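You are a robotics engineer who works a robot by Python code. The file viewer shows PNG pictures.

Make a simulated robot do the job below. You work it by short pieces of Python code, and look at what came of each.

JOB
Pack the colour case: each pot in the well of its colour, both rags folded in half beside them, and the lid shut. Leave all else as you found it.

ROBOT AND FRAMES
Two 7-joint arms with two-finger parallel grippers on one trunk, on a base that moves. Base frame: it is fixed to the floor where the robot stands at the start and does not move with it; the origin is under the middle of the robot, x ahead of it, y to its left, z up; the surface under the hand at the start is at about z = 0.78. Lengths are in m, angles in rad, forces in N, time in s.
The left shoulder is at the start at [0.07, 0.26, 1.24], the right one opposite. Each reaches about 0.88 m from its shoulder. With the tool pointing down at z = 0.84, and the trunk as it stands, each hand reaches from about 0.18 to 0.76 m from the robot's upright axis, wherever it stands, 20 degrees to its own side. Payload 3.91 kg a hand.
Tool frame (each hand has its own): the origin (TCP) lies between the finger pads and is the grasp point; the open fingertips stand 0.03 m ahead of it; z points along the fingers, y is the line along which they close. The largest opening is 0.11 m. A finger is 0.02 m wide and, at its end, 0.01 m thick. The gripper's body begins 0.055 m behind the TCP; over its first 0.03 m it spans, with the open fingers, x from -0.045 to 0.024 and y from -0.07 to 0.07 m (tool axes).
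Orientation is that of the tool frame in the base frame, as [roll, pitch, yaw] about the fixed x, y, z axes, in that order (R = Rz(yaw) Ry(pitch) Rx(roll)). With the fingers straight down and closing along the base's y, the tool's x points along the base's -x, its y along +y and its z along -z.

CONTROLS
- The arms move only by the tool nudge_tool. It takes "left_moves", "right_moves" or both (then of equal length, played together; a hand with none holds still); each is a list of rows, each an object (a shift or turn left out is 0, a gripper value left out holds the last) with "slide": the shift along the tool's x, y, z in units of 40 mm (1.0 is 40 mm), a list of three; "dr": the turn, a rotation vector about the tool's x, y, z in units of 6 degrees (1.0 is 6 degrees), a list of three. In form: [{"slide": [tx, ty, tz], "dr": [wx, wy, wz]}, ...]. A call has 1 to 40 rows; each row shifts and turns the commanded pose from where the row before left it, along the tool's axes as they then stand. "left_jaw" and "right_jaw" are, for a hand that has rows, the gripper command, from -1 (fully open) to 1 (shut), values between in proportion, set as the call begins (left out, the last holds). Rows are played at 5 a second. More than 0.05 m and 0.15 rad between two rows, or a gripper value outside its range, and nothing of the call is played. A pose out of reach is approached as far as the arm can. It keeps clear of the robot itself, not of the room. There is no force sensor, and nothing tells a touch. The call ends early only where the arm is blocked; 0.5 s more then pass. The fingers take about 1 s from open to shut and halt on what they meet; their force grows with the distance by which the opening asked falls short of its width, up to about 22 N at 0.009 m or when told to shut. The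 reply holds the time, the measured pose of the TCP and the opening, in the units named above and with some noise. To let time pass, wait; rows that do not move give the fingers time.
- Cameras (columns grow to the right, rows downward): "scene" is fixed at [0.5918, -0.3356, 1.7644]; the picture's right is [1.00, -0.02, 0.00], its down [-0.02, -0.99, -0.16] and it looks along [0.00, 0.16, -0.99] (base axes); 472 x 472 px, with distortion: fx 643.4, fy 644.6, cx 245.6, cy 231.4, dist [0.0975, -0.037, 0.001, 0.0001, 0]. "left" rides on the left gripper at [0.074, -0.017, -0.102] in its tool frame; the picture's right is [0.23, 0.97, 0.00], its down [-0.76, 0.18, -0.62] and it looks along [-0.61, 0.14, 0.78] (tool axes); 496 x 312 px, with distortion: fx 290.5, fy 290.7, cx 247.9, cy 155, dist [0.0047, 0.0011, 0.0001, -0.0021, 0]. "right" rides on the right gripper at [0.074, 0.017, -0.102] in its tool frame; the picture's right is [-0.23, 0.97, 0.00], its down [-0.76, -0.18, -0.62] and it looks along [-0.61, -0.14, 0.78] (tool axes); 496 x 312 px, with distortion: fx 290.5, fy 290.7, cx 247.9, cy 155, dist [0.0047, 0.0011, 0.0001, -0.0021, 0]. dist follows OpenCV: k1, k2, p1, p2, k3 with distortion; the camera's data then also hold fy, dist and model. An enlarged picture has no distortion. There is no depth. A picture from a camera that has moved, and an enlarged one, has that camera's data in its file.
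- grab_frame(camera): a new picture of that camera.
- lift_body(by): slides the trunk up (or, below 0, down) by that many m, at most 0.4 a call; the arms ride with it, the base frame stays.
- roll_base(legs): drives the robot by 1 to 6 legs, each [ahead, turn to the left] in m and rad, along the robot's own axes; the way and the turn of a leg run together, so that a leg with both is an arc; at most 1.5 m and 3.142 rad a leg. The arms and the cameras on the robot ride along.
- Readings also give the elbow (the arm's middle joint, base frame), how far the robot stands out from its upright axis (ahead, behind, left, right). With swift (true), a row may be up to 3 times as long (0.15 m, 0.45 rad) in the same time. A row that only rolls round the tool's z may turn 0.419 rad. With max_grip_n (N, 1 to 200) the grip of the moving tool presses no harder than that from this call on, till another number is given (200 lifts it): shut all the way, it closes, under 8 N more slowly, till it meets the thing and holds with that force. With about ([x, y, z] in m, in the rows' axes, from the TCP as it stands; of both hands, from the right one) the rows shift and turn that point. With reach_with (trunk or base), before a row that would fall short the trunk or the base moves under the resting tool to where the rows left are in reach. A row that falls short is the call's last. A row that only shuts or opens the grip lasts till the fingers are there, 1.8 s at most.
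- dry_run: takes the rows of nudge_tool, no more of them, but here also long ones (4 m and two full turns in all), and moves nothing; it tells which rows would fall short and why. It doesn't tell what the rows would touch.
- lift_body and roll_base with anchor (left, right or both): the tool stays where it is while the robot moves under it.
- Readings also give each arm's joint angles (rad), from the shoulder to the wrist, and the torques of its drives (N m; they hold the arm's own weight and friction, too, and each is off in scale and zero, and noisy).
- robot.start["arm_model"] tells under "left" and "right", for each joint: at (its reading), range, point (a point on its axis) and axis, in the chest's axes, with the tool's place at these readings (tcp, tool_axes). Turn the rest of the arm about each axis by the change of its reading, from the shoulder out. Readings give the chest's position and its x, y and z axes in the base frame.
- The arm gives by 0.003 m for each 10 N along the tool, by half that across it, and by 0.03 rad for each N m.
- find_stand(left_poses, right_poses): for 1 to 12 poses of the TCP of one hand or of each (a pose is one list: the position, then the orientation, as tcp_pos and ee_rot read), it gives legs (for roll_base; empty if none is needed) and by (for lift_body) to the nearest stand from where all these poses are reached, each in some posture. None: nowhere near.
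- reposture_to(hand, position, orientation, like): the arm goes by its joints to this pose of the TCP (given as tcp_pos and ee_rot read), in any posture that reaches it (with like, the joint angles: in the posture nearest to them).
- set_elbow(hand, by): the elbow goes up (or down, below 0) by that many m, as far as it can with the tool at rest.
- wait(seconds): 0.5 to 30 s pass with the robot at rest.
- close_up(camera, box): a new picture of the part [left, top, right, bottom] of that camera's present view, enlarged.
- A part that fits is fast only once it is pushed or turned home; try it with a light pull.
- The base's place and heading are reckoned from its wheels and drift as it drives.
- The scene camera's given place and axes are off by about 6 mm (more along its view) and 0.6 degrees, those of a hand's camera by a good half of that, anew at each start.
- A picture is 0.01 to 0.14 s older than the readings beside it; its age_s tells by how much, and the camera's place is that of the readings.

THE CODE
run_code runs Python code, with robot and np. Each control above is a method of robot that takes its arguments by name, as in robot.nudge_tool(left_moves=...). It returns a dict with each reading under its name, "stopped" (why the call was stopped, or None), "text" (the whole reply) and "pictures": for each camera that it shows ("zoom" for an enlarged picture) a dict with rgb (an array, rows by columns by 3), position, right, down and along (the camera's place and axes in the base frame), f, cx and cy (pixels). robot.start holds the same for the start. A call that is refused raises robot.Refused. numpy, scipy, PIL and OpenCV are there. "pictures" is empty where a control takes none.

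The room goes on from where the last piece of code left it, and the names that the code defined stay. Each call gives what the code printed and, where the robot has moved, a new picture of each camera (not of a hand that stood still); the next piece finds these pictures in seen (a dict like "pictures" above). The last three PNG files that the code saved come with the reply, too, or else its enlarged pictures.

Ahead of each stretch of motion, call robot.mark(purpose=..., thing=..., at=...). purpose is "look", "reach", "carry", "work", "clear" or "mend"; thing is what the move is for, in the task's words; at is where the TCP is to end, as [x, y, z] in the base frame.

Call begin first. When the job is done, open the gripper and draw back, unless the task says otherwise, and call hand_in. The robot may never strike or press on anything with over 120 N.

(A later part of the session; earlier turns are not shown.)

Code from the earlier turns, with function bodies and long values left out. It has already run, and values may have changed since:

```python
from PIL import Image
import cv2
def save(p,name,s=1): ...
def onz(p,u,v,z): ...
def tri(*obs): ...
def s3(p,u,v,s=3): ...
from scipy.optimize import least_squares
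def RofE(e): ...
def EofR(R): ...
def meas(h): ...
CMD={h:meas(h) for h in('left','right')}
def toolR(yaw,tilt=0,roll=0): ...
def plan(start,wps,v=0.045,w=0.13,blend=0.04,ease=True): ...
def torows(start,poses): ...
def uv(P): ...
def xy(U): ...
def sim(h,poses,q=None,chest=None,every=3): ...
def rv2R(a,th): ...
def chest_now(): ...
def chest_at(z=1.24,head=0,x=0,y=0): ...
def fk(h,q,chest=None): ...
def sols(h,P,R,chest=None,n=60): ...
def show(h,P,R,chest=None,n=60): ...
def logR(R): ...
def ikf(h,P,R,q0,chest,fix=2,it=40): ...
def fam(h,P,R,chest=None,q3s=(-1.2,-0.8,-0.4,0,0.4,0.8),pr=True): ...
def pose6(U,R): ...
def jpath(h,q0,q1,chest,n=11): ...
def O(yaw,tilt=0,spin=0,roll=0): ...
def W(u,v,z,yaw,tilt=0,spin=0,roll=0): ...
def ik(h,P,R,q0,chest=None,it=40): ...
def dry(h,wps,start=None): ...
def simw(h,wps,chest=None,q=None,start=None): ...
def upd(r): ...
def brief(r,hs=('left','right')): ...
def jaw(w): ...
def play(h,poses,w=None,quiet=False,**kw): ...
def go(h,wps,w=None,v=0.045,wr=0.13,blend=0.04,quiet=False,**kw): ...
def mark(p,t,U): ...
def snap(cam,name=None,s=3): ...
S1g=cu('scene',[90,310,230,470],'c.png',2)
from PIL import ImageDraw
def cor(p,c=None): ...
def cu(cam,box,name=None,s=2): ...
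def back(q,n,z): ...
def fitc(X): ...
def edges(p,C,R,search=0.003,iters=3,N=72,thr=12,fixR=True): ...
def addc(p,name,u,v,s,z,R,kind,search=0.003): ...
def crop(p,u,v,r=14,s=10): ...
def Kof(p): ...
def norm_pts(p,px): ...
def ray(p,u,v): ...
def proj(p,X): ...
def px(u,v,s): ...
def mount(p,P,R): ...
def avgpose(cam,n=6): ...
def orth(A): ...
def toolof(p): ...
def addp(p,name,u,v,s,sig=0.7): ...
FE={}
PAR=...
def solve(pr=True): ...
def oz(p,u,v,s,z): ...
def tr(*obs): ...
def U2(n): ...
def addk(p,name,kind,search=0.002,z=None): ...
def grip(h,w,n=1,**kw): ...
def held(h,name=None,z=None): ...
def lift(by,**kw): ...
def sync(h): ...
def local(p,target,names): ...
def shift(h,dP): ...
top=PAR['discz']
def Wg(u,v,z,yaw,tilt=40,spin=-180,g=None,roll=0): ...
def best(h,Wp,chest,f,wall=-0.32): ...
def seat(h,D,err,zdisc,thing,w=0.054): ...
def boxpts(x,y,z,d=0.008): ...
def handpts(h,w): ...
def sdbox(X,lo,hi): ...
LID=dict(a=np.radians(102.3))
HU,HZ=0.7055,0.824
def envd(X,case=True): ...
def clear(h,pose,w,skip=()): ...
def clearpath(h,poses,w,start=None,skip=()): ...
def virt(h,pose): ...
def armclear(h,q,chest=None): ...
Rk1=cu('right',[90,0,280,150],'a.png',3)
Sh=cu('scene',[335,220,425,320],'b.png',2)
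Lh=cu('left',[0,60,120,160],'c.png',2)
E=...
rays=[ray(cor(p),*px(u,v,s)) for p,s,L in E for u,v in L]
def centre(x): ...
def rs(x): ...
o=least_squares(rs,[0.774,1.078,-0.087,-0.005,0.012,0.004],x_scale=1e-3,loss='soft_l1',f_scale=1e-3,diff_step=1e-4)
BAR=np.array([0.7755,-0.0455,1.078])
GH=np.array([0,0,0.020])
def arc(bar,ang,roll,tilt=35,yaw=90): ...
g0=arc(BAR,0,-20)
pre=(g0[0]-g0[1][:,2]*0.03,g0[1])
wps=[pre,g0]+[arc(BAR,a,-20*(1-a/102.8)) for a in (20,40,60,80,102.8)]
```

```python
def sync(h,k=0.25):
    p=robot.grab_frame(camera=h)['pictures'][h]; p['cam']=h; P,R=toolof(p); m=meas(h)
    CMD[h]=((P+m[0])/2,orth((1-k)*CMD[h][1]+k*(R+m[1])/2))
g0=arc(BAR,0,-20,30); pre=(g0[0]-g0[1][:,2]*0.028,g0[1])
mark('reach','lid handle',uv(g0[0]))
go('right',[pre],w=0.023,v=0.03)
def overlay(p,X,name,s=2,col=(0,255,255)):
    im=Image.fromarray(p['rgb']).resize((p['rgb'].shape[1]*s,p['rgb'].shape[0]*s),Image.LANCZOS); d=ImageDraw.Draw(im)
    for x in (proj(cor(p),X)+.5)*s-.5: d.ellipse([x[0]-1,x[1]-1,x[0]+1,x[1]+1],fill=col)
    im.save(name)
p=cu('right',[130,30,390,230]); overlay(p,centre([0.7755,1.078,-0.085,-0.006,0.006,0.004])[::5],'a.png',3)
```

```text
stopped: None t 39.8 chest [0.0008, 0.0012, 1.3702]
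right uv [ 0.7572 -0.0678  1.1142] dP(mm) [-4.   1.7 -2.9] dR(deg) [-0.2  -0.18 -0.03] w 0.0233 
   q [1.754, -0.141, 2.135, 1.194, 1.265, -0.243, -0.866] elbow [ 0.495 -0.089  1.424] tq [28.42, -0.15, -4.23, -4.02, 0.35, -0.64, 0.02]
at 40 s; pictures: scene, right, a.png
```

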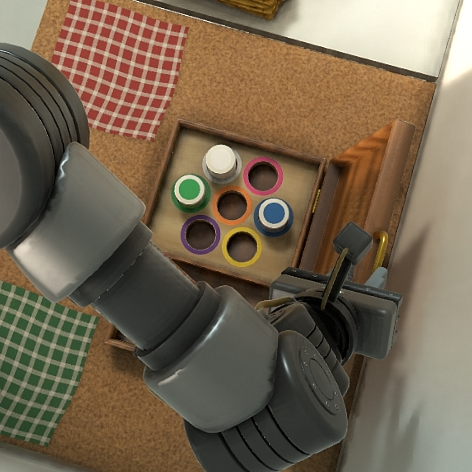

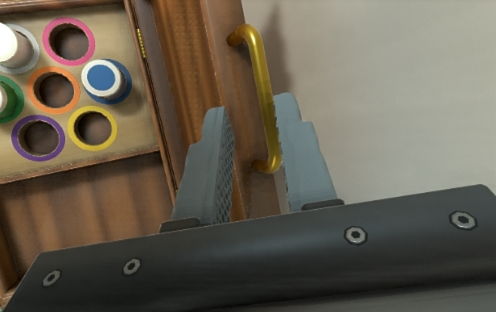

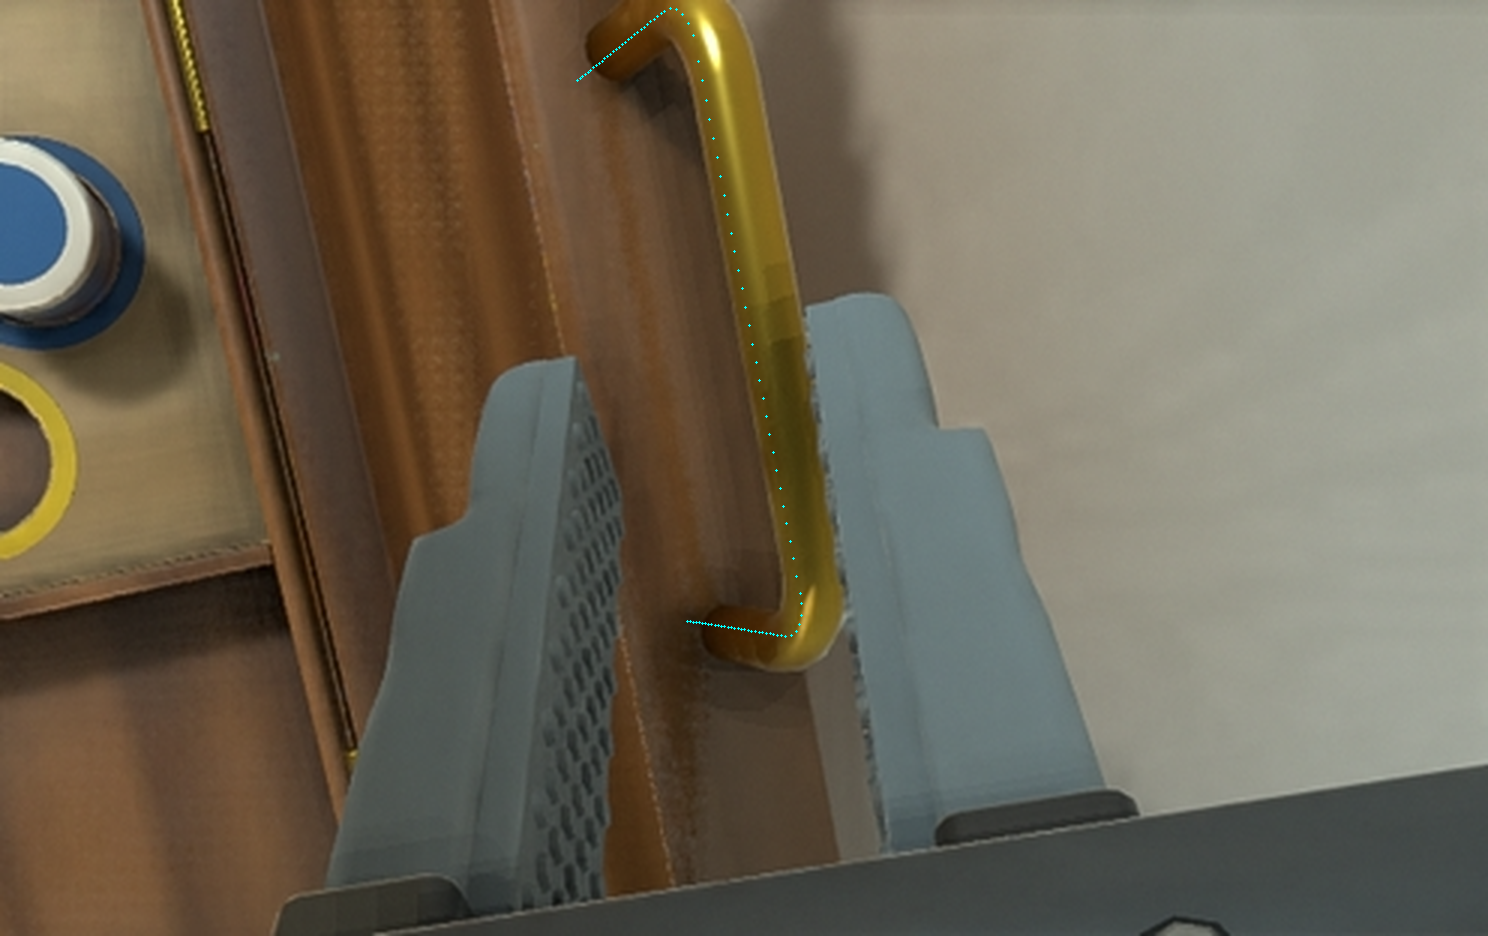

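```python
Ph=p
E2=[(Ph,3,[(693,90),(722,230),(752,385),(780,545),(758,90),(787,240),(740,20),(840,610),(800,670),(740,660),(730,605),(640,65),(615,18)])]
rays=[ray(cor(p_),*px(u,v,s)) for p_,s,L in E+E2+E2 for u,v in L]
o=least_squares(rs,o.x,x_scale=1e-3,loss='soft_l1',f_scale=1e-3,diff_step=1e-4); print(o.x,np.round(o.fun*1e3,1))
for n in ('pink','orange','purple','yellow'):
    pts,C,Rr=edges(snap('right'),np.r_[FE['w_'+n],PAR['ringz']],PAR['ringR'],0.003); print(n,np.round(uv(np.r_[C[:2]-FE['w_'+n],0])*1e3,1),Rr)
```

```text
[ 0.7768  1.0816 -0.0855 -0.006   0.0108  0.0037] [ 1.7  1.5  1.3  1.3 -1.2 -1.  -0.7 -0.9  0.8  0.9 -0.5 -0.1 -1.3  0.5
  0.5 -0.3 -0.2 -1.2 -1.3  1.   0.9  0.8  0.7  0.9 -1.8 -2.  -0.6 -0.6
  0.6  2.2 -1.  -0.9  1.1  0.6 -0.4 -0.3  0.3  0.6 -0.4 -0.5 -0.2  1.
 -0.1 -0.4 -0.4 -0.1  0.2  0.4  0.4 -0.4  0.6  0.3 -0.2 -0.5 -0.3 -0.1
 -0.4 -0.4 -0.1  0.2  0.4  0.4 -0.4  0.6  0.3 -0.2 -0.5 -0.3]
pink [0.8 0.5 0. ] 0.029892635029281505
orange [ 0.7 -0.4  0. ] 0.02991908579567469
purple [ 0.8 -0.1  0. ] 0.029736946820503887
yellow [0.4 0.  0. ] 0.03016527584063711
at 40 s; pictures: none, as the robot has not moved
```

```python
BAR=np.array([0.7768,-0.0455,1.0805]); HZ=0.825
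sync('right'); g0=arc(BAR,0,-20,30)
go('right',[g0],v=0.014)
p=cu('right',[130,30,390,230]); overlay(p,centre([0.7768,1.081,-0.0855,-0.006,0.0108,0.004])[::5],'a.png',3)
```

```text
stopped: None t 40.9 chest [0.0007, 0.0012, 1.3702]
right uv [ 0.7714 -0.0555  1.0968] dP(mm) [ 0.5 -0.   0. ] dR(deg) [-0.21 -0.13 -0.06] w 0.0233 
   q [1.709, -0.122, 2.159, 1.079, 1.21, -0.23, -0.787] elbow [ 0.5   -0.096  1.405] tq [29.24, -1.41, -4.05, -3.98, 0.12, -0.76, -0.02]
at 41 s; pictures: scene, right, a.png
```

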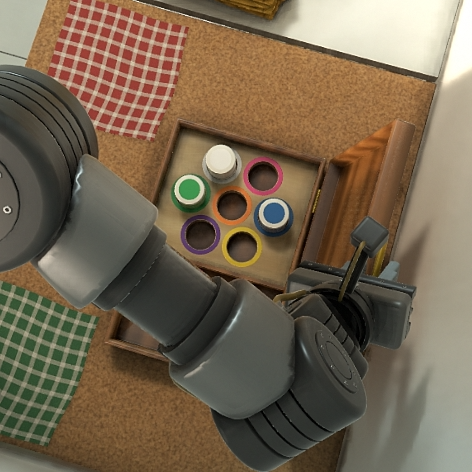

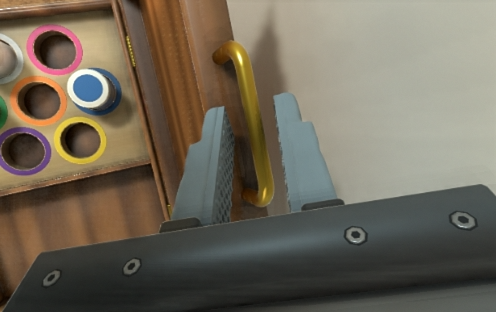

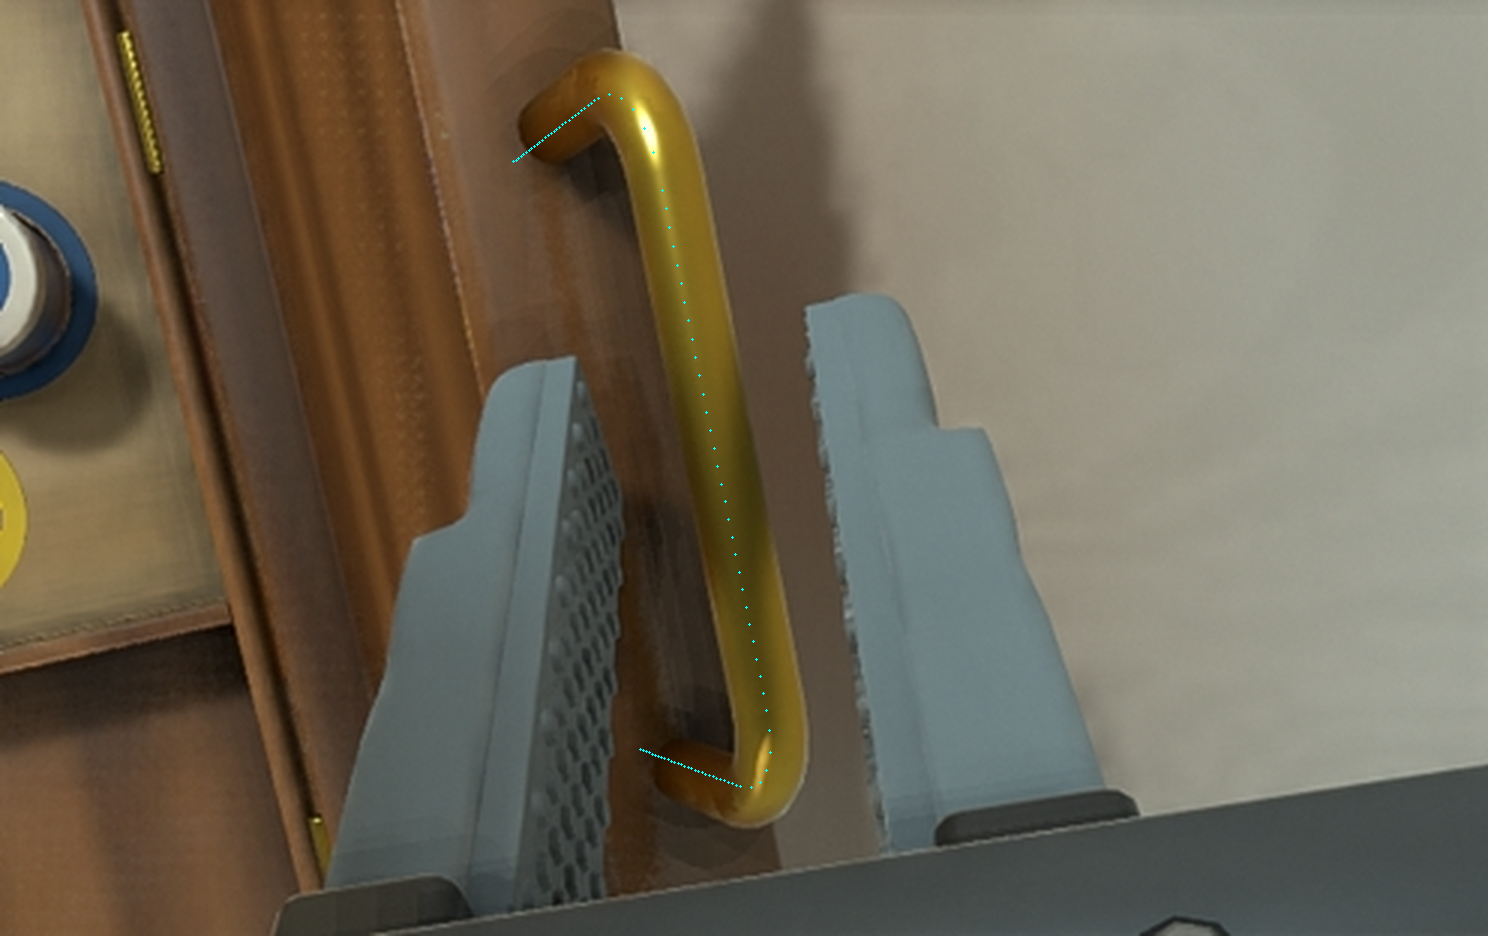

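```python
grip('right',0,max_grip_n=10)
d=BAR-[HU,0,HZ]; rad=np.hypot(d[0],d[2]); A0=np.degrees(np.arctan2(d[2],-d[0])); Aend=A0-np.degrees(np.arcsin(0.013/rad)); print(rad,A0,Aend)
def arcpose(a,dr=0.0):
    b=BAR.copy(); f=a/Aend; b[[0,2]]=np.array([HU,HZ])+(b[[0,2]]-[HU,HZ])*(1+dr*f/rad); return arc(b,a,-20*(1-f),30)
st=np.r_[2,4,[6]*14,4.5,3,2,1.2,0.8]; angs=np.cumsum(st)/st.sum()*Aend
ps=[arcpose(a,-0.001) for a in angs]; print(uv(ps[-1][0]+ps[-1][1]@GH))
t_=dry('right',ps); print(t_); assert t_.startswith('every')
mark('work','lid: shut it to reach the pots behind it',uv(ps[-1][0]))
play('right',ps)
p=snap('right','a.png',3)
```

```text
stopped: None t 42.9 chest [0.001, 0.0011, 1.3702]
right uv [ 0.7712 -0.0555  1.096 ] dP(mm) [ 0.3  0.  -0.8] dR(deg) [ 0.05  0.02 -0.3 ] w 0.0077 
   q [1.709, -0.122, 2.161, 1.08, 1.208, -0.232, -0.782] elbow [ 0.498 -0.094  1.406] tq [30.65, -0.04, -5.36, -3.51, -0.08, -0.69, -0.23]
0.26526202140525135 105.59232710802434 102.78324191086497
[ 0.4416 -0.0455  0.838 ]
every row is in reach
stopped: None t 47.6 chest [-0.0008, 0.0009, 1.3694]
right uv [ 0.4391 -0.0541  0.8539] dP(mm) [-2.5  1.4 -1.4] dR(deg) [-0.09  0.03  0.51] w 0.0077 
   q [1.353, -0.29, 2.484, 1.782, 1.187, -0.56, -1.363] elbow [ 0.454 -0.036  1.27 ] tq [24.7, 1.04, -5.08, -1.04, 0.2, -1.42, 0.2]
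at 48 s; pictures: scene, right, a.png
```

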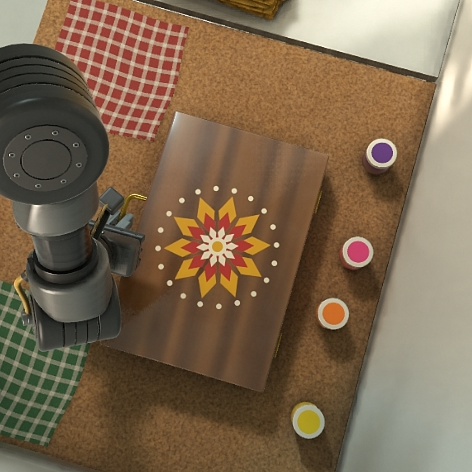

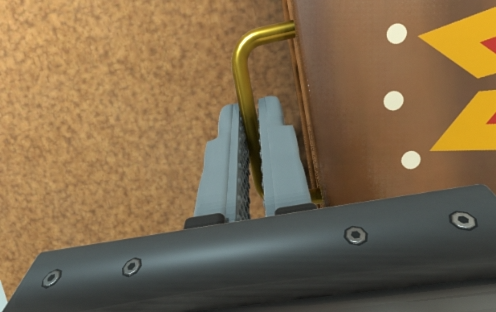

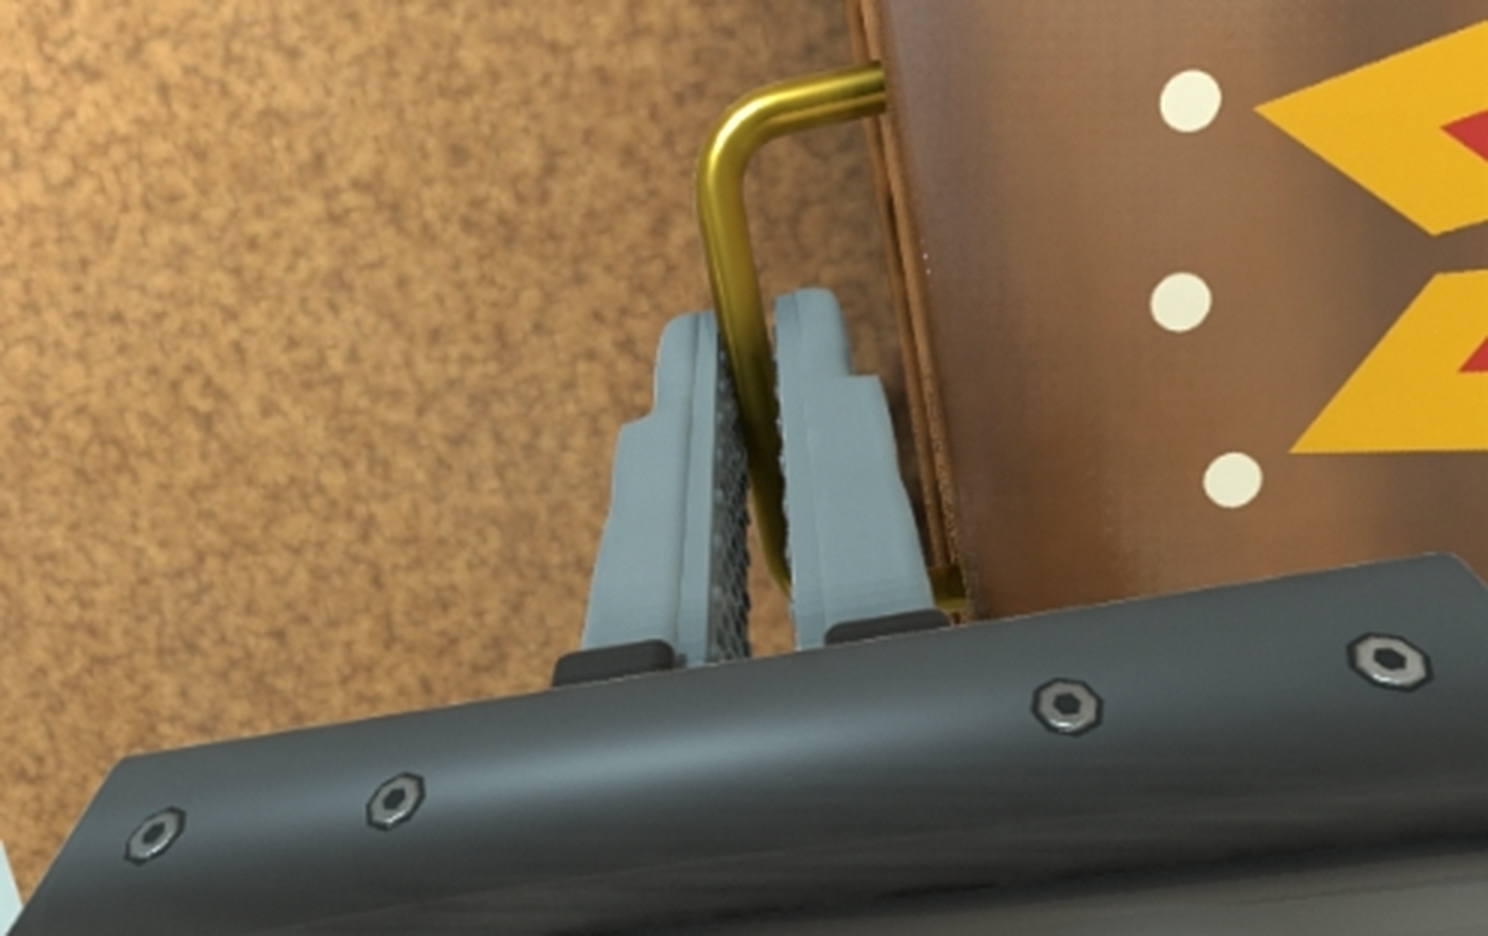

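```python
SHUT=meas('right'); print('bar shut',uv(SHUT[0]+SHUT[1]@GH))
Sb1=cu('scene',[290,120,420,280],'a.png'); Sb2=cu('scene',[250,290,400,450])
PP={}
for n,p_,g in (('purple',Sb1,[0.782,0.159]),('pink',Sb1,[0.786,0.006]),('orange',Sb2,[0.774,-0.09]),('yellow',Sb2,[0.777,-0.244])):
    pts,C,Rr=edges(p_,xy([*g,top]),0.0158,0.004); PP[n]=uv(C)[:2]; print(n,len(pts),PP[n],Rr)
LID['a']=0.0; POTS=[]
for cz in (1.24,1.19,1.14):
    ch=chest_at(cz); print('== trunk',cz)
    for n,yws in (('yellow',(0,10)),('orange',(0,15,30)),('pink',(10,25,40)),('purple',(15,30,45))):
        for tl in (28,33):
            s=''
            for yw in yws:
                Wp=Wg(*PP[n],top-0.009,yw,tl); b=best('right',Wp,ch,'C'); c=clear('right',Wp,0.06)
                s+=' | y%d %s lid %d back %d'%(yw,None if b is None else 'm%.2f q4 %.1f'%(b[0],b[1][3]),c['lid'][0],c['back'][0])
            print(n,tl,s)
    for U,yw in (((0.68,-0.28),0),((0.52,-0.28),5),(U2('w_purple'),75),(U2('w_orange'),75),(U2('w_pink'),70),(U2('w_yellow'),70)):
        print(np.round(U,2),[(lambda b:None if b is None else round(b[0],2))(best('right',Wg(*U,z,yw,tl),ch,'C')) for tl in (28,33) for z in (0.83,0.89)])
```

```text
bar shut [ 0.439  -0.0441  0.8366]
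purple 72 [0.7798 0.1592] 0.015857292089279208
pink 72 [0.7833 0.0064] 0.015858804840844898
orange 72 [ 0.7719 -0.0897] 0.01583837278913587
yellow 72 [ 0.7764 -0.2434] 0.015798212344035327
== trunk 1.24
yellow 28  | y0 m0.36 q4 1.3 lid 17 back 29 | y10 m0.41 q4 1.2 lid 17 back 25
yellow 33  | y0 m0.33 q4 1.3 lid 10 back 42 | y10 m0.39 q4 1.3 lid 10 back 39
orange 28  | y0 m0.15 q4 1.2 lid 17 back 33 | y15 m0.22 q4 1.2 lid 15 back 29 | y30 m0.24 q4 1.2 lid 15 back 25
orange 33  | y0 m0.12 q4 1.3 lid 10 back 47 | y15 m0.20 q4 1.3 lid 10 back 42 | y30 m0.24 q4 1.3 lid 10 back 35
pink 28  | y10 m0.09 q4 1.0 lid 17 back 19 | y25 m0.15 q4 1.0 lid 16 back 15 | y40 m0.23 q4 0.9 lid 16 back 12
pink 33  | y10 m0.05 q4 1.1 lid 10 back 32 | y25 m0.13 q4 1.1 lid 10 back 26 | y40 m0.22 q4 1.0 lid 10 back 19
purple 28  | y15 None lid 18 back 21 | y30 None lid 18 back 17 | y45 None lid 17 back 15
purple 33  | y15 m0.01 q4 0.3 lid 10 back 34 | y30 m0.06 q4 0.3 lid 11 back 27 | y45 m0.17 q4 0.2 lid 10 back 20
[ 0.68 -0.28] [np.float64(0.33), np.float64(0.34), np.float64(0.31), np.float64(0.32)]
[ 0.52 -0.28] [np.float64(0.29), np.float64(0.16), np.float64(0.24), np.float64(0.13)]
[ 0.55 -0.03] [np.float64(0.11), np.float64(0.1), np.float64(0.17), np.float64(0.16)]
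[0.58 0.03] [np.float64(0.02), np.float64(0.01), np.float64(0.07), np.float64(0.05)]
[0.62 0.08] [None, None, None, None]
[ 0.62 -0.03] [np.float64(0.17), np.float64(0.16), np.float64(0.22), np.float64(0.21)]
== trunk 1.19
yellow 28  | y0 m0.34 q4 1.4 lid 17 back 29 | y10 m0.40 q4 1.3 lid 17 back 25
yellow 33  | y0 m0.32 q4 1.4 lid 10 back 42 | y10 m0.38 q4 1.4 lid 10 back 39
orange 28  | y0 m0.13 q4 1.3 lid 17 back 33 | y15 m0.20 q4 1.3 lid 15 back 29 | y30 m0.24 q4 1.3 lid 15 back 25
orange 33  | y0 m0.10 q4 1.4 lid 10 back 47 | y15 m0.18 q4 1.4 lid 10 back 42 | y30 m0.24 q4 1.4 lid 10 back 35
pink 28  | y10 m0.06 q4 1.1 lid 17 back 19 | y25 m0.13 q4 1.1 lid 16 back 15 | y40 m0.21 q4 1.0 lid 16 back 12
pink 33  | y10 m0.03 q4 1.2 lid 10 back 32 | y25 m0.10 q4 1.2 lid 10 back 26 | y40 m0.20 q4 1.1 lid 10 back 19
purple 28  | y15 m0.01 q4 0.5 lid 18 back 21 | y30 m0.11 q4 0.2 lid 18 back 17 | y45 m0.16 q4 0.4 lid 17 back 15
purple 33  | y15 None lid 10 back 34 | y30 m0.00 q4 0.7 lid 11 back 27 | y45 m0.09 q4 0.6 lid 10 back 20
[ 0.68 -0.28] [np.float64(0.34), np.float64(0.34), np.float64(0.32), np.float64(0.33)]
[ 0.52 -0.28] [np.float64(0.18), np.float64(0.08), np.float64(0.15), np.float64(0.05)]
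[ 0.55 -0.03] [np.float64(0.11), np.float64(0.1), np.float64(0.16), np.float64(0.16)]
[0.58 0.03] [np.float64(0.01), None, np.float64(0.05), np.float64(0.04)]
[0.62 0.08] [None, None, None, None]
[ 0.62 -0.03] [np.float64(0.16), np.float64(0.16), np.float64(0.21), np.float64(0.2)]
== trunk 1.14
yellow 28  | y0 m0.34 q4 1.4 lid 17 back 29 | y10 m0.39 q4 1.4 lid 17 back 25
yellow 33  | y0 m0.31 q4 1.5 lid 10 back 42 | y10 m0.38 q4 1.5 lid 10 back 39
orange 28  | y0 m0.12 q4 1.4 lid 17 back 33 | y15 m0.19 q4 1.4 lid 15 back 29 | y30 m0.24 q4 1.4 lid 15 back 25
orange 33  | y0 m0.09 q4 1.5 lid 10 back 47 | y15 m0.17 q4 1.5 lid 10 back 42 | y30 m0.24 q4 1.4 lid 10 back 35
pink 28  | y10 m0.05 q4 1.2 lid 17 back 19 | y25 m0.11 q4 1.2 lid 16 back 15 | y40 m0.19 q4 1.1 lid 16 back 12
pink 33  | y10 m0.01 q4 1.3 lid 10 back 32 | y25 m0.09 q4 1.3 lid 10 back 26 | y40 m0.18 q4 1.2 lid 10 back 19
purple 28  | y15 None lid 18 back 21 | y30 m0.02 q4 0.3 lid 18 back 17 | y45 m0.16 q4 0.2 lid 17 back 15
purple 33  | y15 None lid 10 back 34 | y30 None lid 11 back 27 | y45 m0.06 q4 0.8 lid 10 back 20
[ 0.68 -0.28] [np.float64(0.34), np.float64(0.34), np.float64(0.33), np.float64(0.34)]
[ 0.52 -0.28] [np.float64(0.1), np.float64(0.04), np.float64(0.06), None]
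[ 0.55 -0.03] [np.float64(0.1), np.float64(0.1), np.float64(0.16), np.float64(0.15)]
[0.58 0.03] [None, None, np.float64(0.04), np.float64(0.04)]
[0.62 0.08] [None, None, None, None]
[ 0.62 -0.03] [np.float64(0.16), np.float64(0.15), np.float64(0.2), np.float64(0.2)]
at 48 s; pictures: a.png
```

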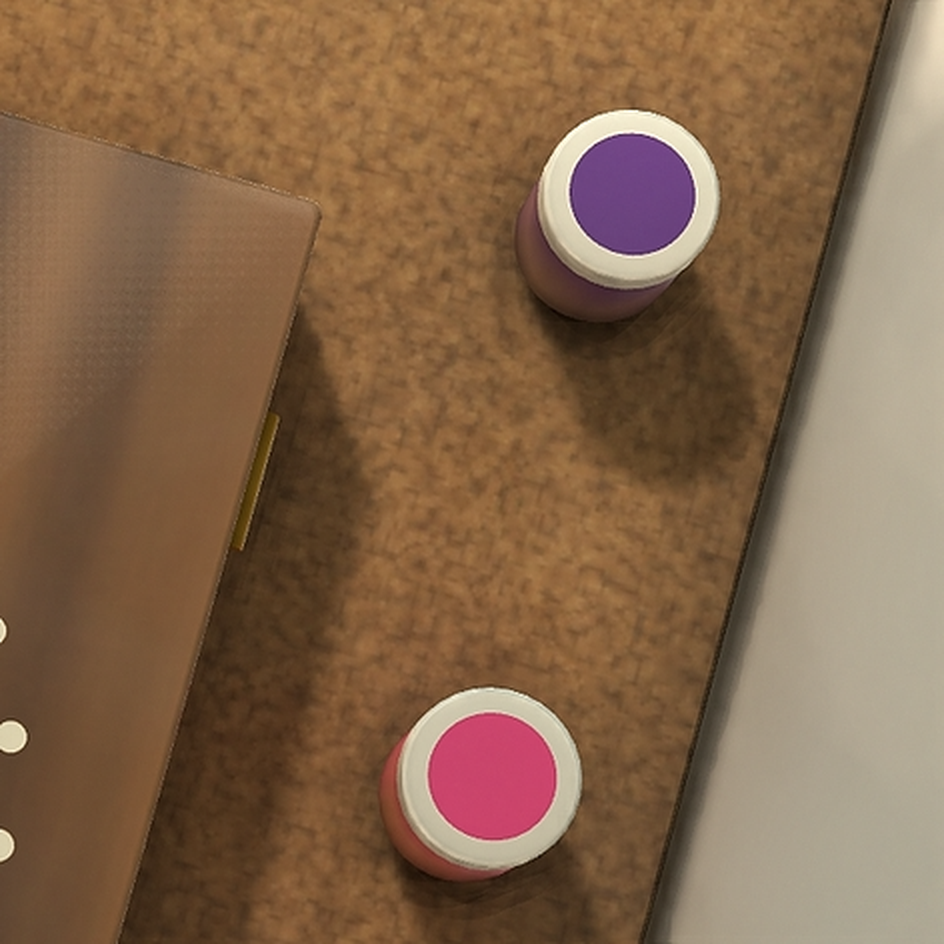

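```python
mark('clear','lid handle',uv(CMD['right'][0])+[0,0,0.04])
sync('right',0.1); grip('right',0.021,max_grip_n=200)
tl=30; y_=PP['yellow']
wps=[shift('right',[0,0,0.05]),Wg(0.62,-0.17,0.905,40,tl),Wg(y_[0]-0.004,y_[1],0.875,5,tl)]
fin=[Wg(*y_,top-0.009,5,tl)]
ps=plan(CMD['right'],wps,0.045,0.13,0.03); ps2=plan(ps[-1],fin,0.016)
slot=[Wg(y_[0]-0.005,y_[1]-0.012,top+0.004,5,tl),Wg(0.685,-0.28,top+0.004,2,tl),Wg(0.68,-0.28,top-0.009,2,tl)]
qq=simw('right',wps+fin); print(armclear('right',qq)); qq=simw('right',slot,q=qq,start=fin[0]); print(armclear('right',qq))
t_=dry('right',ps+ps2+slot); print(t_); print(clearpath('right',ps[1:]+ps2,0.06,ps[0])); assert t_.startswith('every')
mark('reach','yellow pot',uv(fin[0][0]))
play('right',ps,quiet=True)
sync('right',0.1); go('right',fin,w=0.060,v=0.016)
D=held('right','a.png')
```

```text
stopped: None t 49.2 chest [-0.0007, -0.0003, 1.3696]
right uv [ 0.4425 -0.0546  0.8552] dP(mm) [ 3.  -0.   0.5] dR(deg) [ 0.09 -0.37 -0.  ] w 0.0209 
   q [1.353, -0.288, 2.485, 1.778, 1.185, -0.571, -1.358] elbow [ 0.459 -0.036  1.266] tq [20.62, -1.41, -2.6, -0.02, 0.86, -0.25, 0.06]
[ 0.44  -0.055  0.905] q [ 1.46 -0.31  2.47  1.94  1.27 -0.53 -1.44] err 0.000 elbow [ 0.46 -0.03  1.31] (vmin -0.03) wrist [ 0.44 -0.15  1.07]
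[ 0.613 -0.176  0.921] q [ 1.54 -0.07  2.42  1.71  0.97 -0.6  -0.5 ] err 0.000 elbow [ 0.5  -0.11  1.34] (vmin -0.11) wrist [ 0.54 -0.24  1.09]
[ 0.763 -0.244  0.891] q [ 1.46  0.08  2.54  1.12  0.43 -0.23  0.39] err 0.000 elbow [ 0.51 -0.16  1.3 ] (vmin -0.16) wrist [ 0.67 -0.25  1.06]
[ 0.767 -0.244  0.84 ] q [ 1.31  0.12  2.57  0.9   0.38 -0.17  0.46] err 0.000 elbow [ 0.5  -0.18  1.25] (vmin -0.18) wrist [ 0.67 -0.25  1.  ]
{'lid': (105, 'j6'), 'back': (116, 'j6'), 'right': (91, 'j5'), 'table': (170, 'j6'), 'case': (133, 'j6')}
[ 0.762 -0.256  0.853] q [ 1.35  0.12  2.55  0.98  0.41 -0.21  0.43] err 0.000 elbow [ 0.51 -0.18  1.26] (vmin -0.18) wrist [ 0.67 -0.26  1.02]
[ 0.676 -0.28   0.853] q [ 1.42  0.06  2.55  1.4   0.43 -0.51  0.35] err 0.000 elbow [ 0.51 -0.16  1.29] (vmin -0.16) wrist [ 0.58 -0.28  1.02]
[ 0.671 -0.28   0.84 ] q [ 1.39  0.07  2.56  1.38  0.41 -0.52  0.36] err 0.000 elbow [ 0.51 -0.16  1.28] (vmin -0.16) wrist [ 0.58 -0.28  1.  ]
{'lid': (114, 'j6'), 'back': (207, 'j5'), 'right': (64, 'j6'), 'table': (170, 'j6'), 'case': (140, 'j6')}
every row is in reach
{'lid': (9, 'tip', 0), 'back': (32, 'cam', 17), 'right': (83, 'wrist', 12), 'table': (26, 'tip', 17), 'case': (37, 'tip', 0)}
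stopped: None t 54.8 chest [-0.0004, -0.0003, 1.3712]
right uv [ 0.7676 -0.2447  0.842 ] dP(mm) [ 0.7 -0.5  2. ] dR(deg) [ 0.21 -0.41 -0.35] w 0.06 
   q [1.208, 0.003, 2.155, 0.88, 0.513, -0.319, 0.834] elbow [ 0.485 -0.147  1.22 ] tq [26.35, 1.4, -4.0, -2.08, -0.86, -0.44, 0.04]
disc uv [ 0.7843 -0.2359  0.8362] in tool [ 0.0117 -0.0069  0.0145] 39
at 55 s; pictures: scene, right, a.png
```

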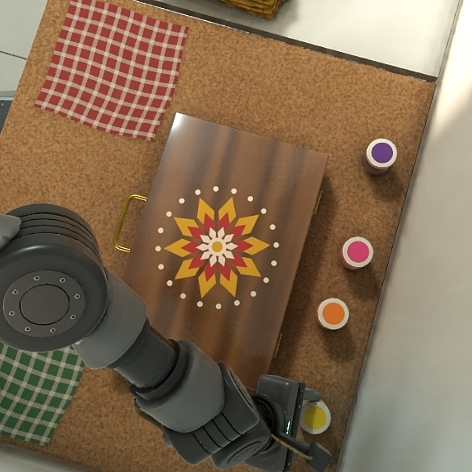

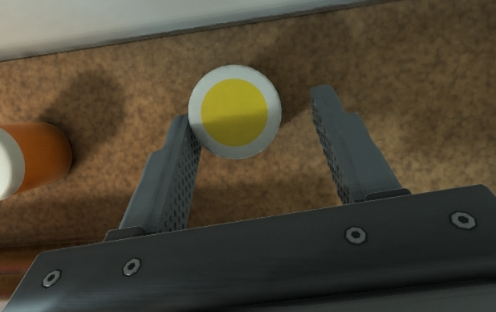

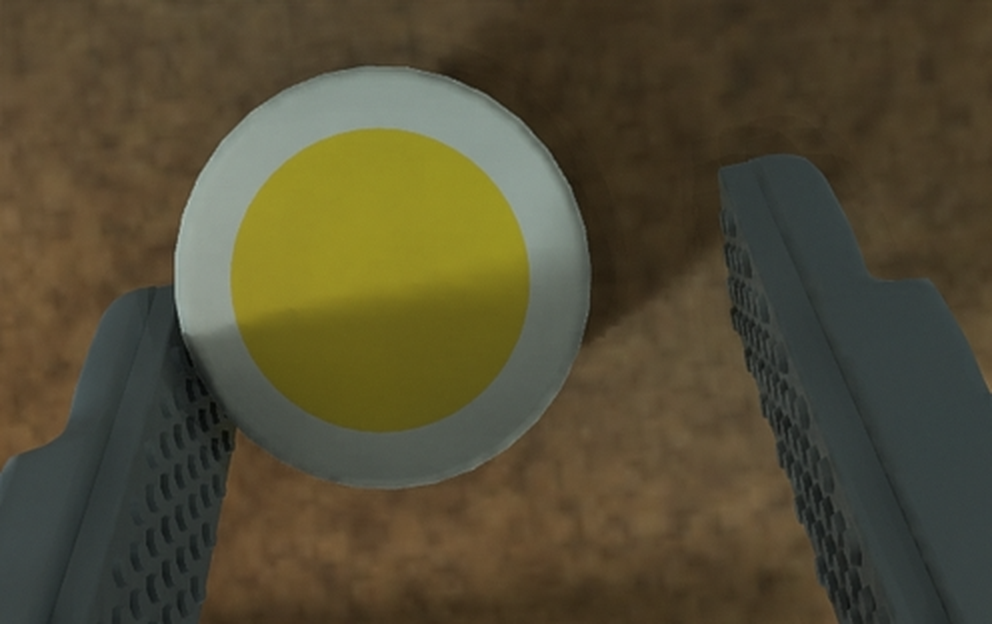

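```python
Sy=cu('scene',[275,375,355,455],'a.png')
pts,C,Rr=edges(Sy,xy([0.784,-0.236,top]),0.0158,0.004); print(len(pts),uv(C),Rr)
p=cu('right',[150,50,370,190])
im=p['rgb'].astype(int); m=((im[...,0]-im[...,2])>45)&(im[...,1]>0.85*im[...,0]); 
n,lab,stt,cen=cv2.connectedComponentsWithStats(m.astype(np.uint8)); i=1+np.argmax(stt[1:,4]); c=max(cv2.findContours((lab==i).astype(np.uint8),cv2.RETR_EXTERNAL,cv2.CHAIN_APPROX_NONE)[0],key=len)[:,0]
X,_=back(cor(p),norm_pts(p,c),top); print(cv2.fitEllipse((uv(X)[:,:2]*1000).astype(np.float32)))
```

```text
39 [ 0.7832 -0.2353  0.8326] 0.015771516209194026
((784.6283569335938, -235.3478546142578), (31.852502822875977, 32.14636993408203), 173.22434997558594)
at 55 s; pictures: a.png
```

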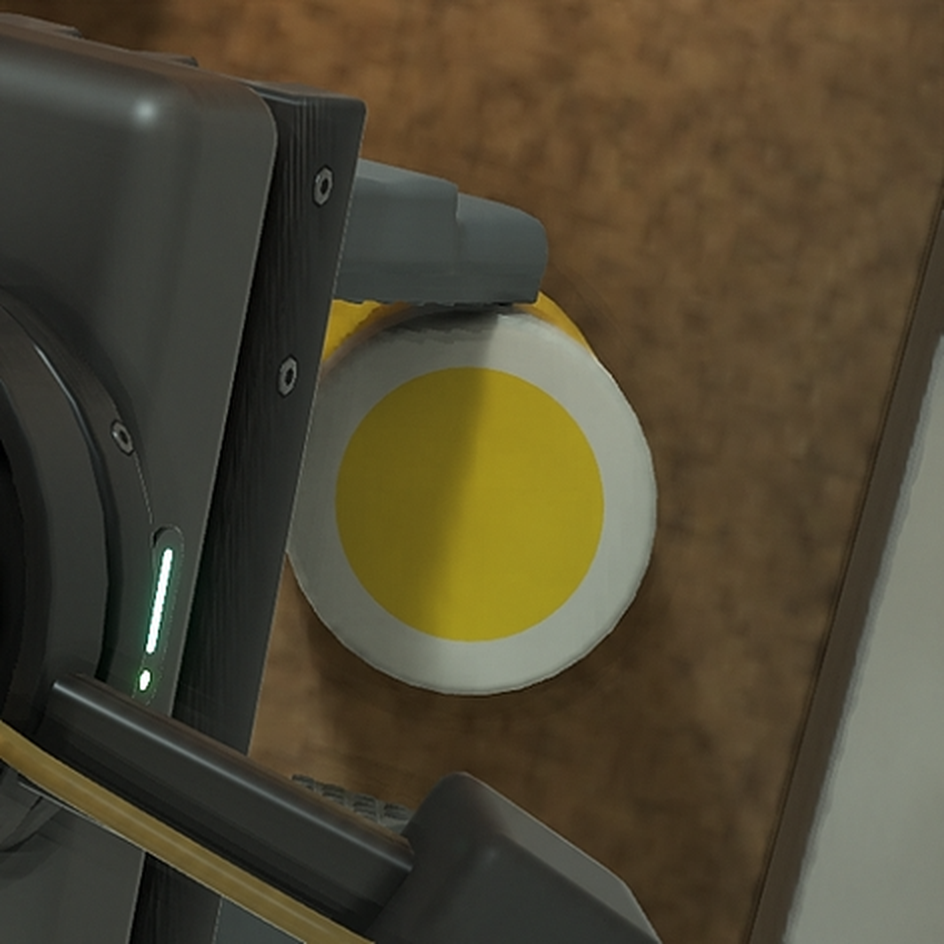

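```python
a=np.linspace(0,2*np.pi,90); ring=lambda c,r,z: np.c_[c[0]+r*np.cos(a),c[1]+r*np.sin(a),z+0*a]
overlay(Sy,np.vstack([ring(C,0.022,top-0.002),ring(C,0.0205,0.784)]),'a.png',2)
Cg=np.r_[FE['p_green'],top]; overlay(S1g,np.vstack([ring(Cg,0.022,top-0.002),ring(Cg,0.0205,0.784)]),'b.png',2)
```

```text
at 55 s; pictures: a.png, b.png
```

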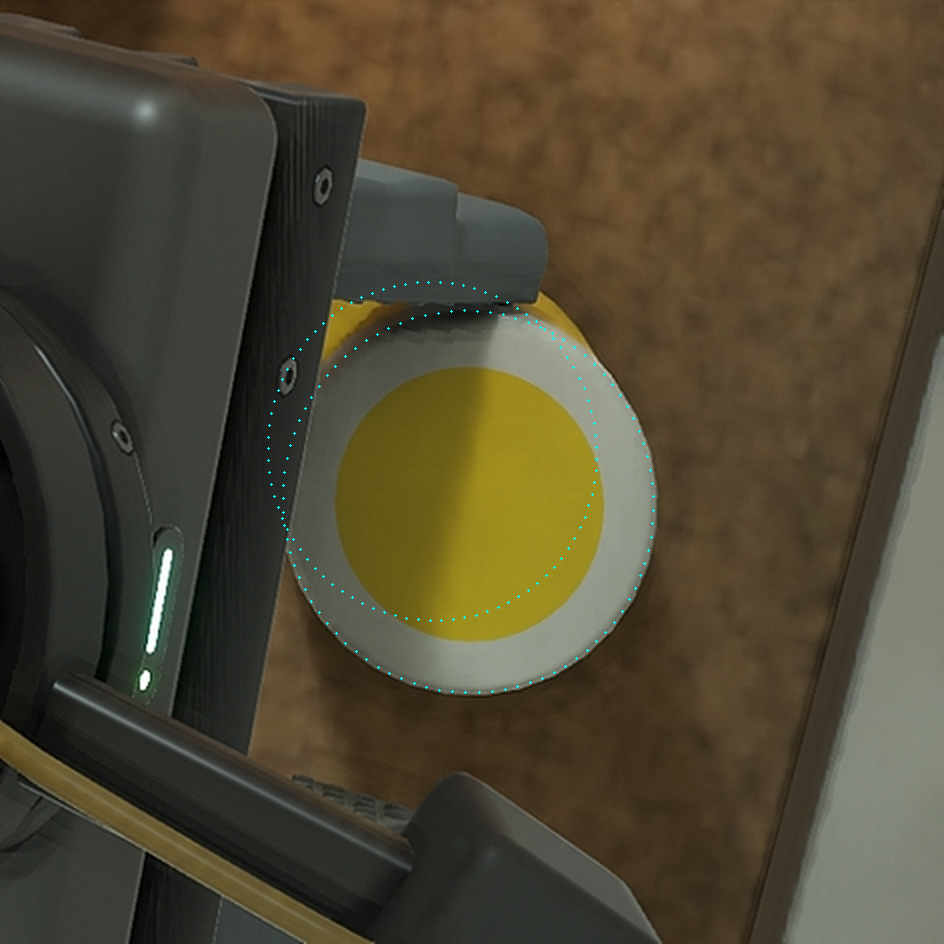

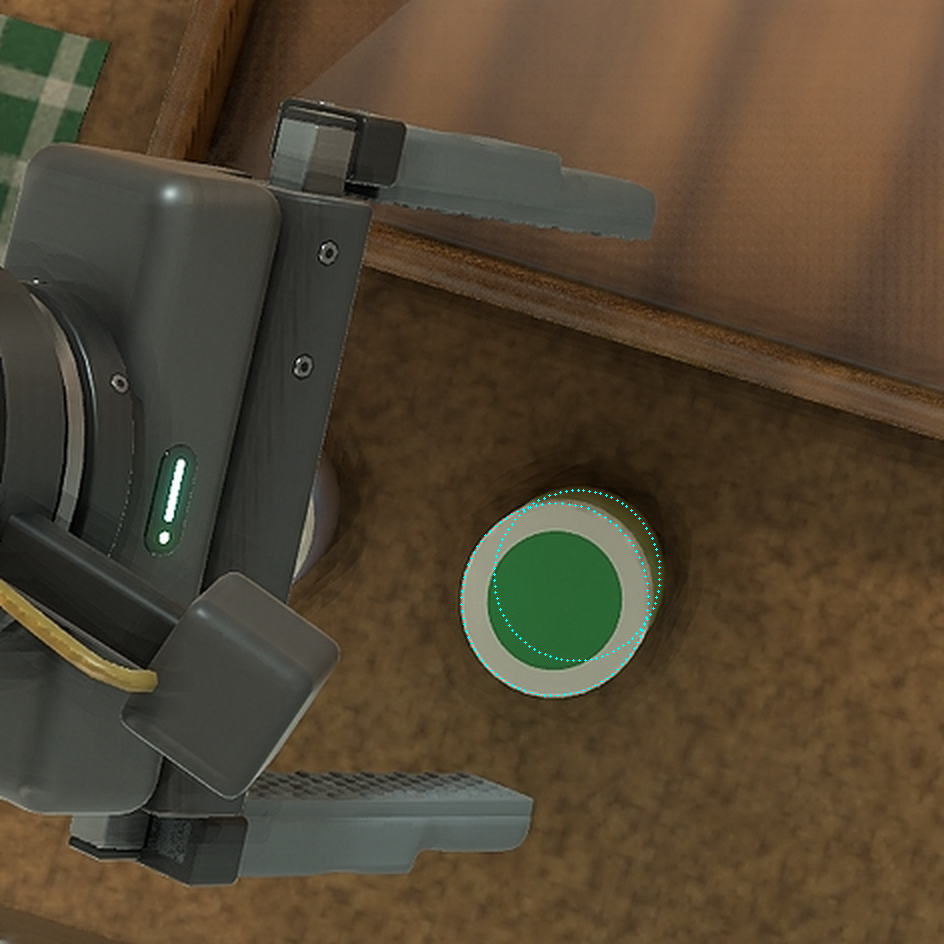

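```python
mark('mend','yellow pot',[0.775,-0.236,0.84])
sync('right',0.1); go('right',[Wg(0.7838,-0.2345,top-0.009,5,tl)],v=0.01,quiet=True)
D=held('right')
grip('right',0); D=held('right','a.png')
Sy=cu('scene',[275,375,355,455]); pts,C,Rr=edges(Sy,xy([0.784,-0.236,top]),0.0158,0.004); overlay(Sy,np.vstack([ring(C,0.022,top-0.002),ring(C,0.0215,0.784)]),'b.png',2)
```

```text
disc uv [ 0.7855 -0.2351  0.8334] in tool [0.0062 0.0019 0.011 ] 46
stopped: None t 57.7 chest [-0.0001, -0.0004, 1.3712]
right uv [ 0.7754 -0.2341  0.8401] dP(mm) [1.  1.3 0.1] dR(deg) [ 0.21 -0.41 -0.35] w 0.0438 
   q [1.199, 0.007, 2.161, 0.824, 0.499, -0.278, 0.859] elbow [ 0.484 -0.147  1.219] tq [25.97, 1.1, -3.75, -2.55, -0.87, -0.35, 0.05]
disc uv [ 0.7853 -0.2338  0.8329] in tool [ 0.0059 -0.0001  0.0104] 43
at 58 s; pictures: scene, right, a.png, b.png
```

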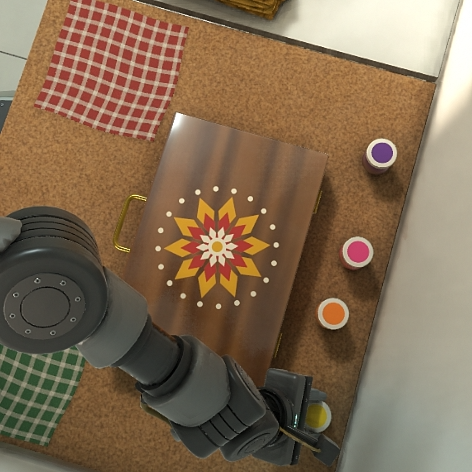

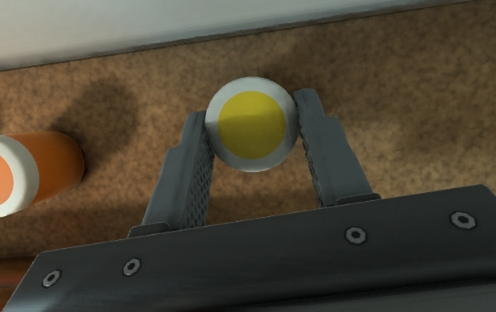

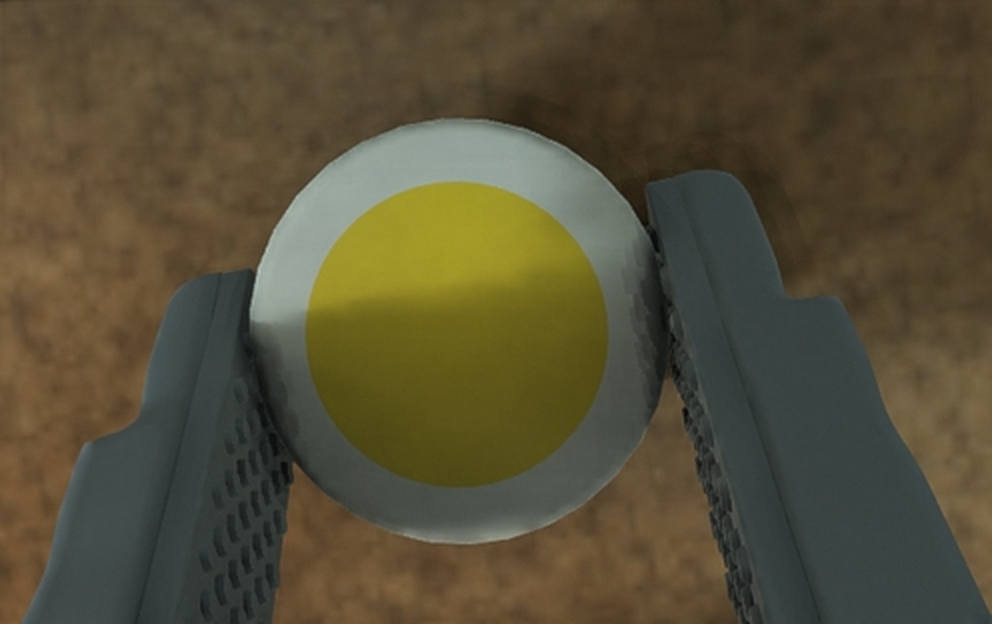

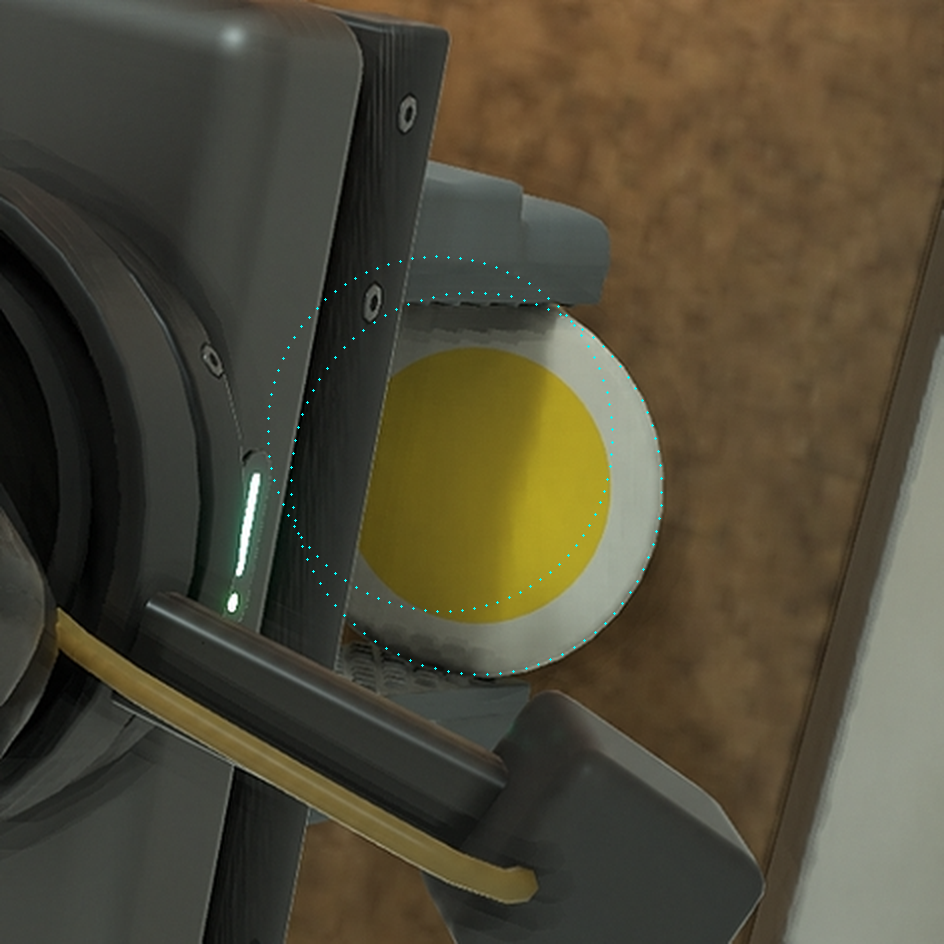

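```python
SL={}
wps=[Wg(0.783,-0.24,top+0.014,5,tl,g=D),Wg(0.75,-0.279,top+0.016,3,tl,g=D),Wg(0.682,-0.28,top+0.014,2,tl,g=D),Wg(0.68,-0.28,top+0.0005,2,tl,g=D)]
ps=plan(CMD['right'],wps,0.025,0.13,0.012); print(clearpath('right',ps,0.044)); t_=dry('right',ps); assert t_.startswith('every'),t_
mark('carry','yellow pot',uv(wps[-1][0])); play('right',ps)
mark('clear','yellow pot',uv(wps[-1][0])+[0,0,0.06]); grip('right',0.060)
D=held('right','a.png'); P,R=toolof(snap('right')); SL['yellow']=uv(P+R@D)[:2]
```

```text
{'lid': (13, 'body', 6), 'back': (26, 'cam', 0), 'right': (51, 'wrist', 3), 'table': (25, 'tip', 6), 'case': (24, 'finger', 6)}
stopped: None t 59.4 chest [-0.0004, -0.0004, 1.3713]
right uv [ 0.6699 -0.2794  0.8387] dP(mm) [ 0.2  1.1 -0.4] dR(deg) [ 0.19 -0.48 -0.21] w 0.0439 
   q [1.218, -0.122, 2.162, 1.365, 0.536, -0.654, 0.726] elbow [ 0.472 -0.104  1.224] tq [20.15, 1.29, -4.34, -0.02, -0.45, 0.09, 0.03]
stopped: None t 60.3 chest [-0.0002, -0.0001, 1.3711]
right uv [ 0.6711 -0.2805  0.8366] dP(mm) [ 1.4 -0.  -2.5] dR(deg) [ 0.03  0.04 -0.18] w 0.0596 
   q [1.215, -0.12, 2.162, 1.356, 0.536, -0.642, 0.728] elbow [ 0.471 -0.103  1.222] tq [23.73, 0.55, -5.15, -0.44, -0.64, -0.37, -0.01]
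disc uv [ 0.6801 -0.2786  0.8333] in tool [0.0071 0.     0.0085] 44
at 60 s; pictures: scene, right, a.png
```

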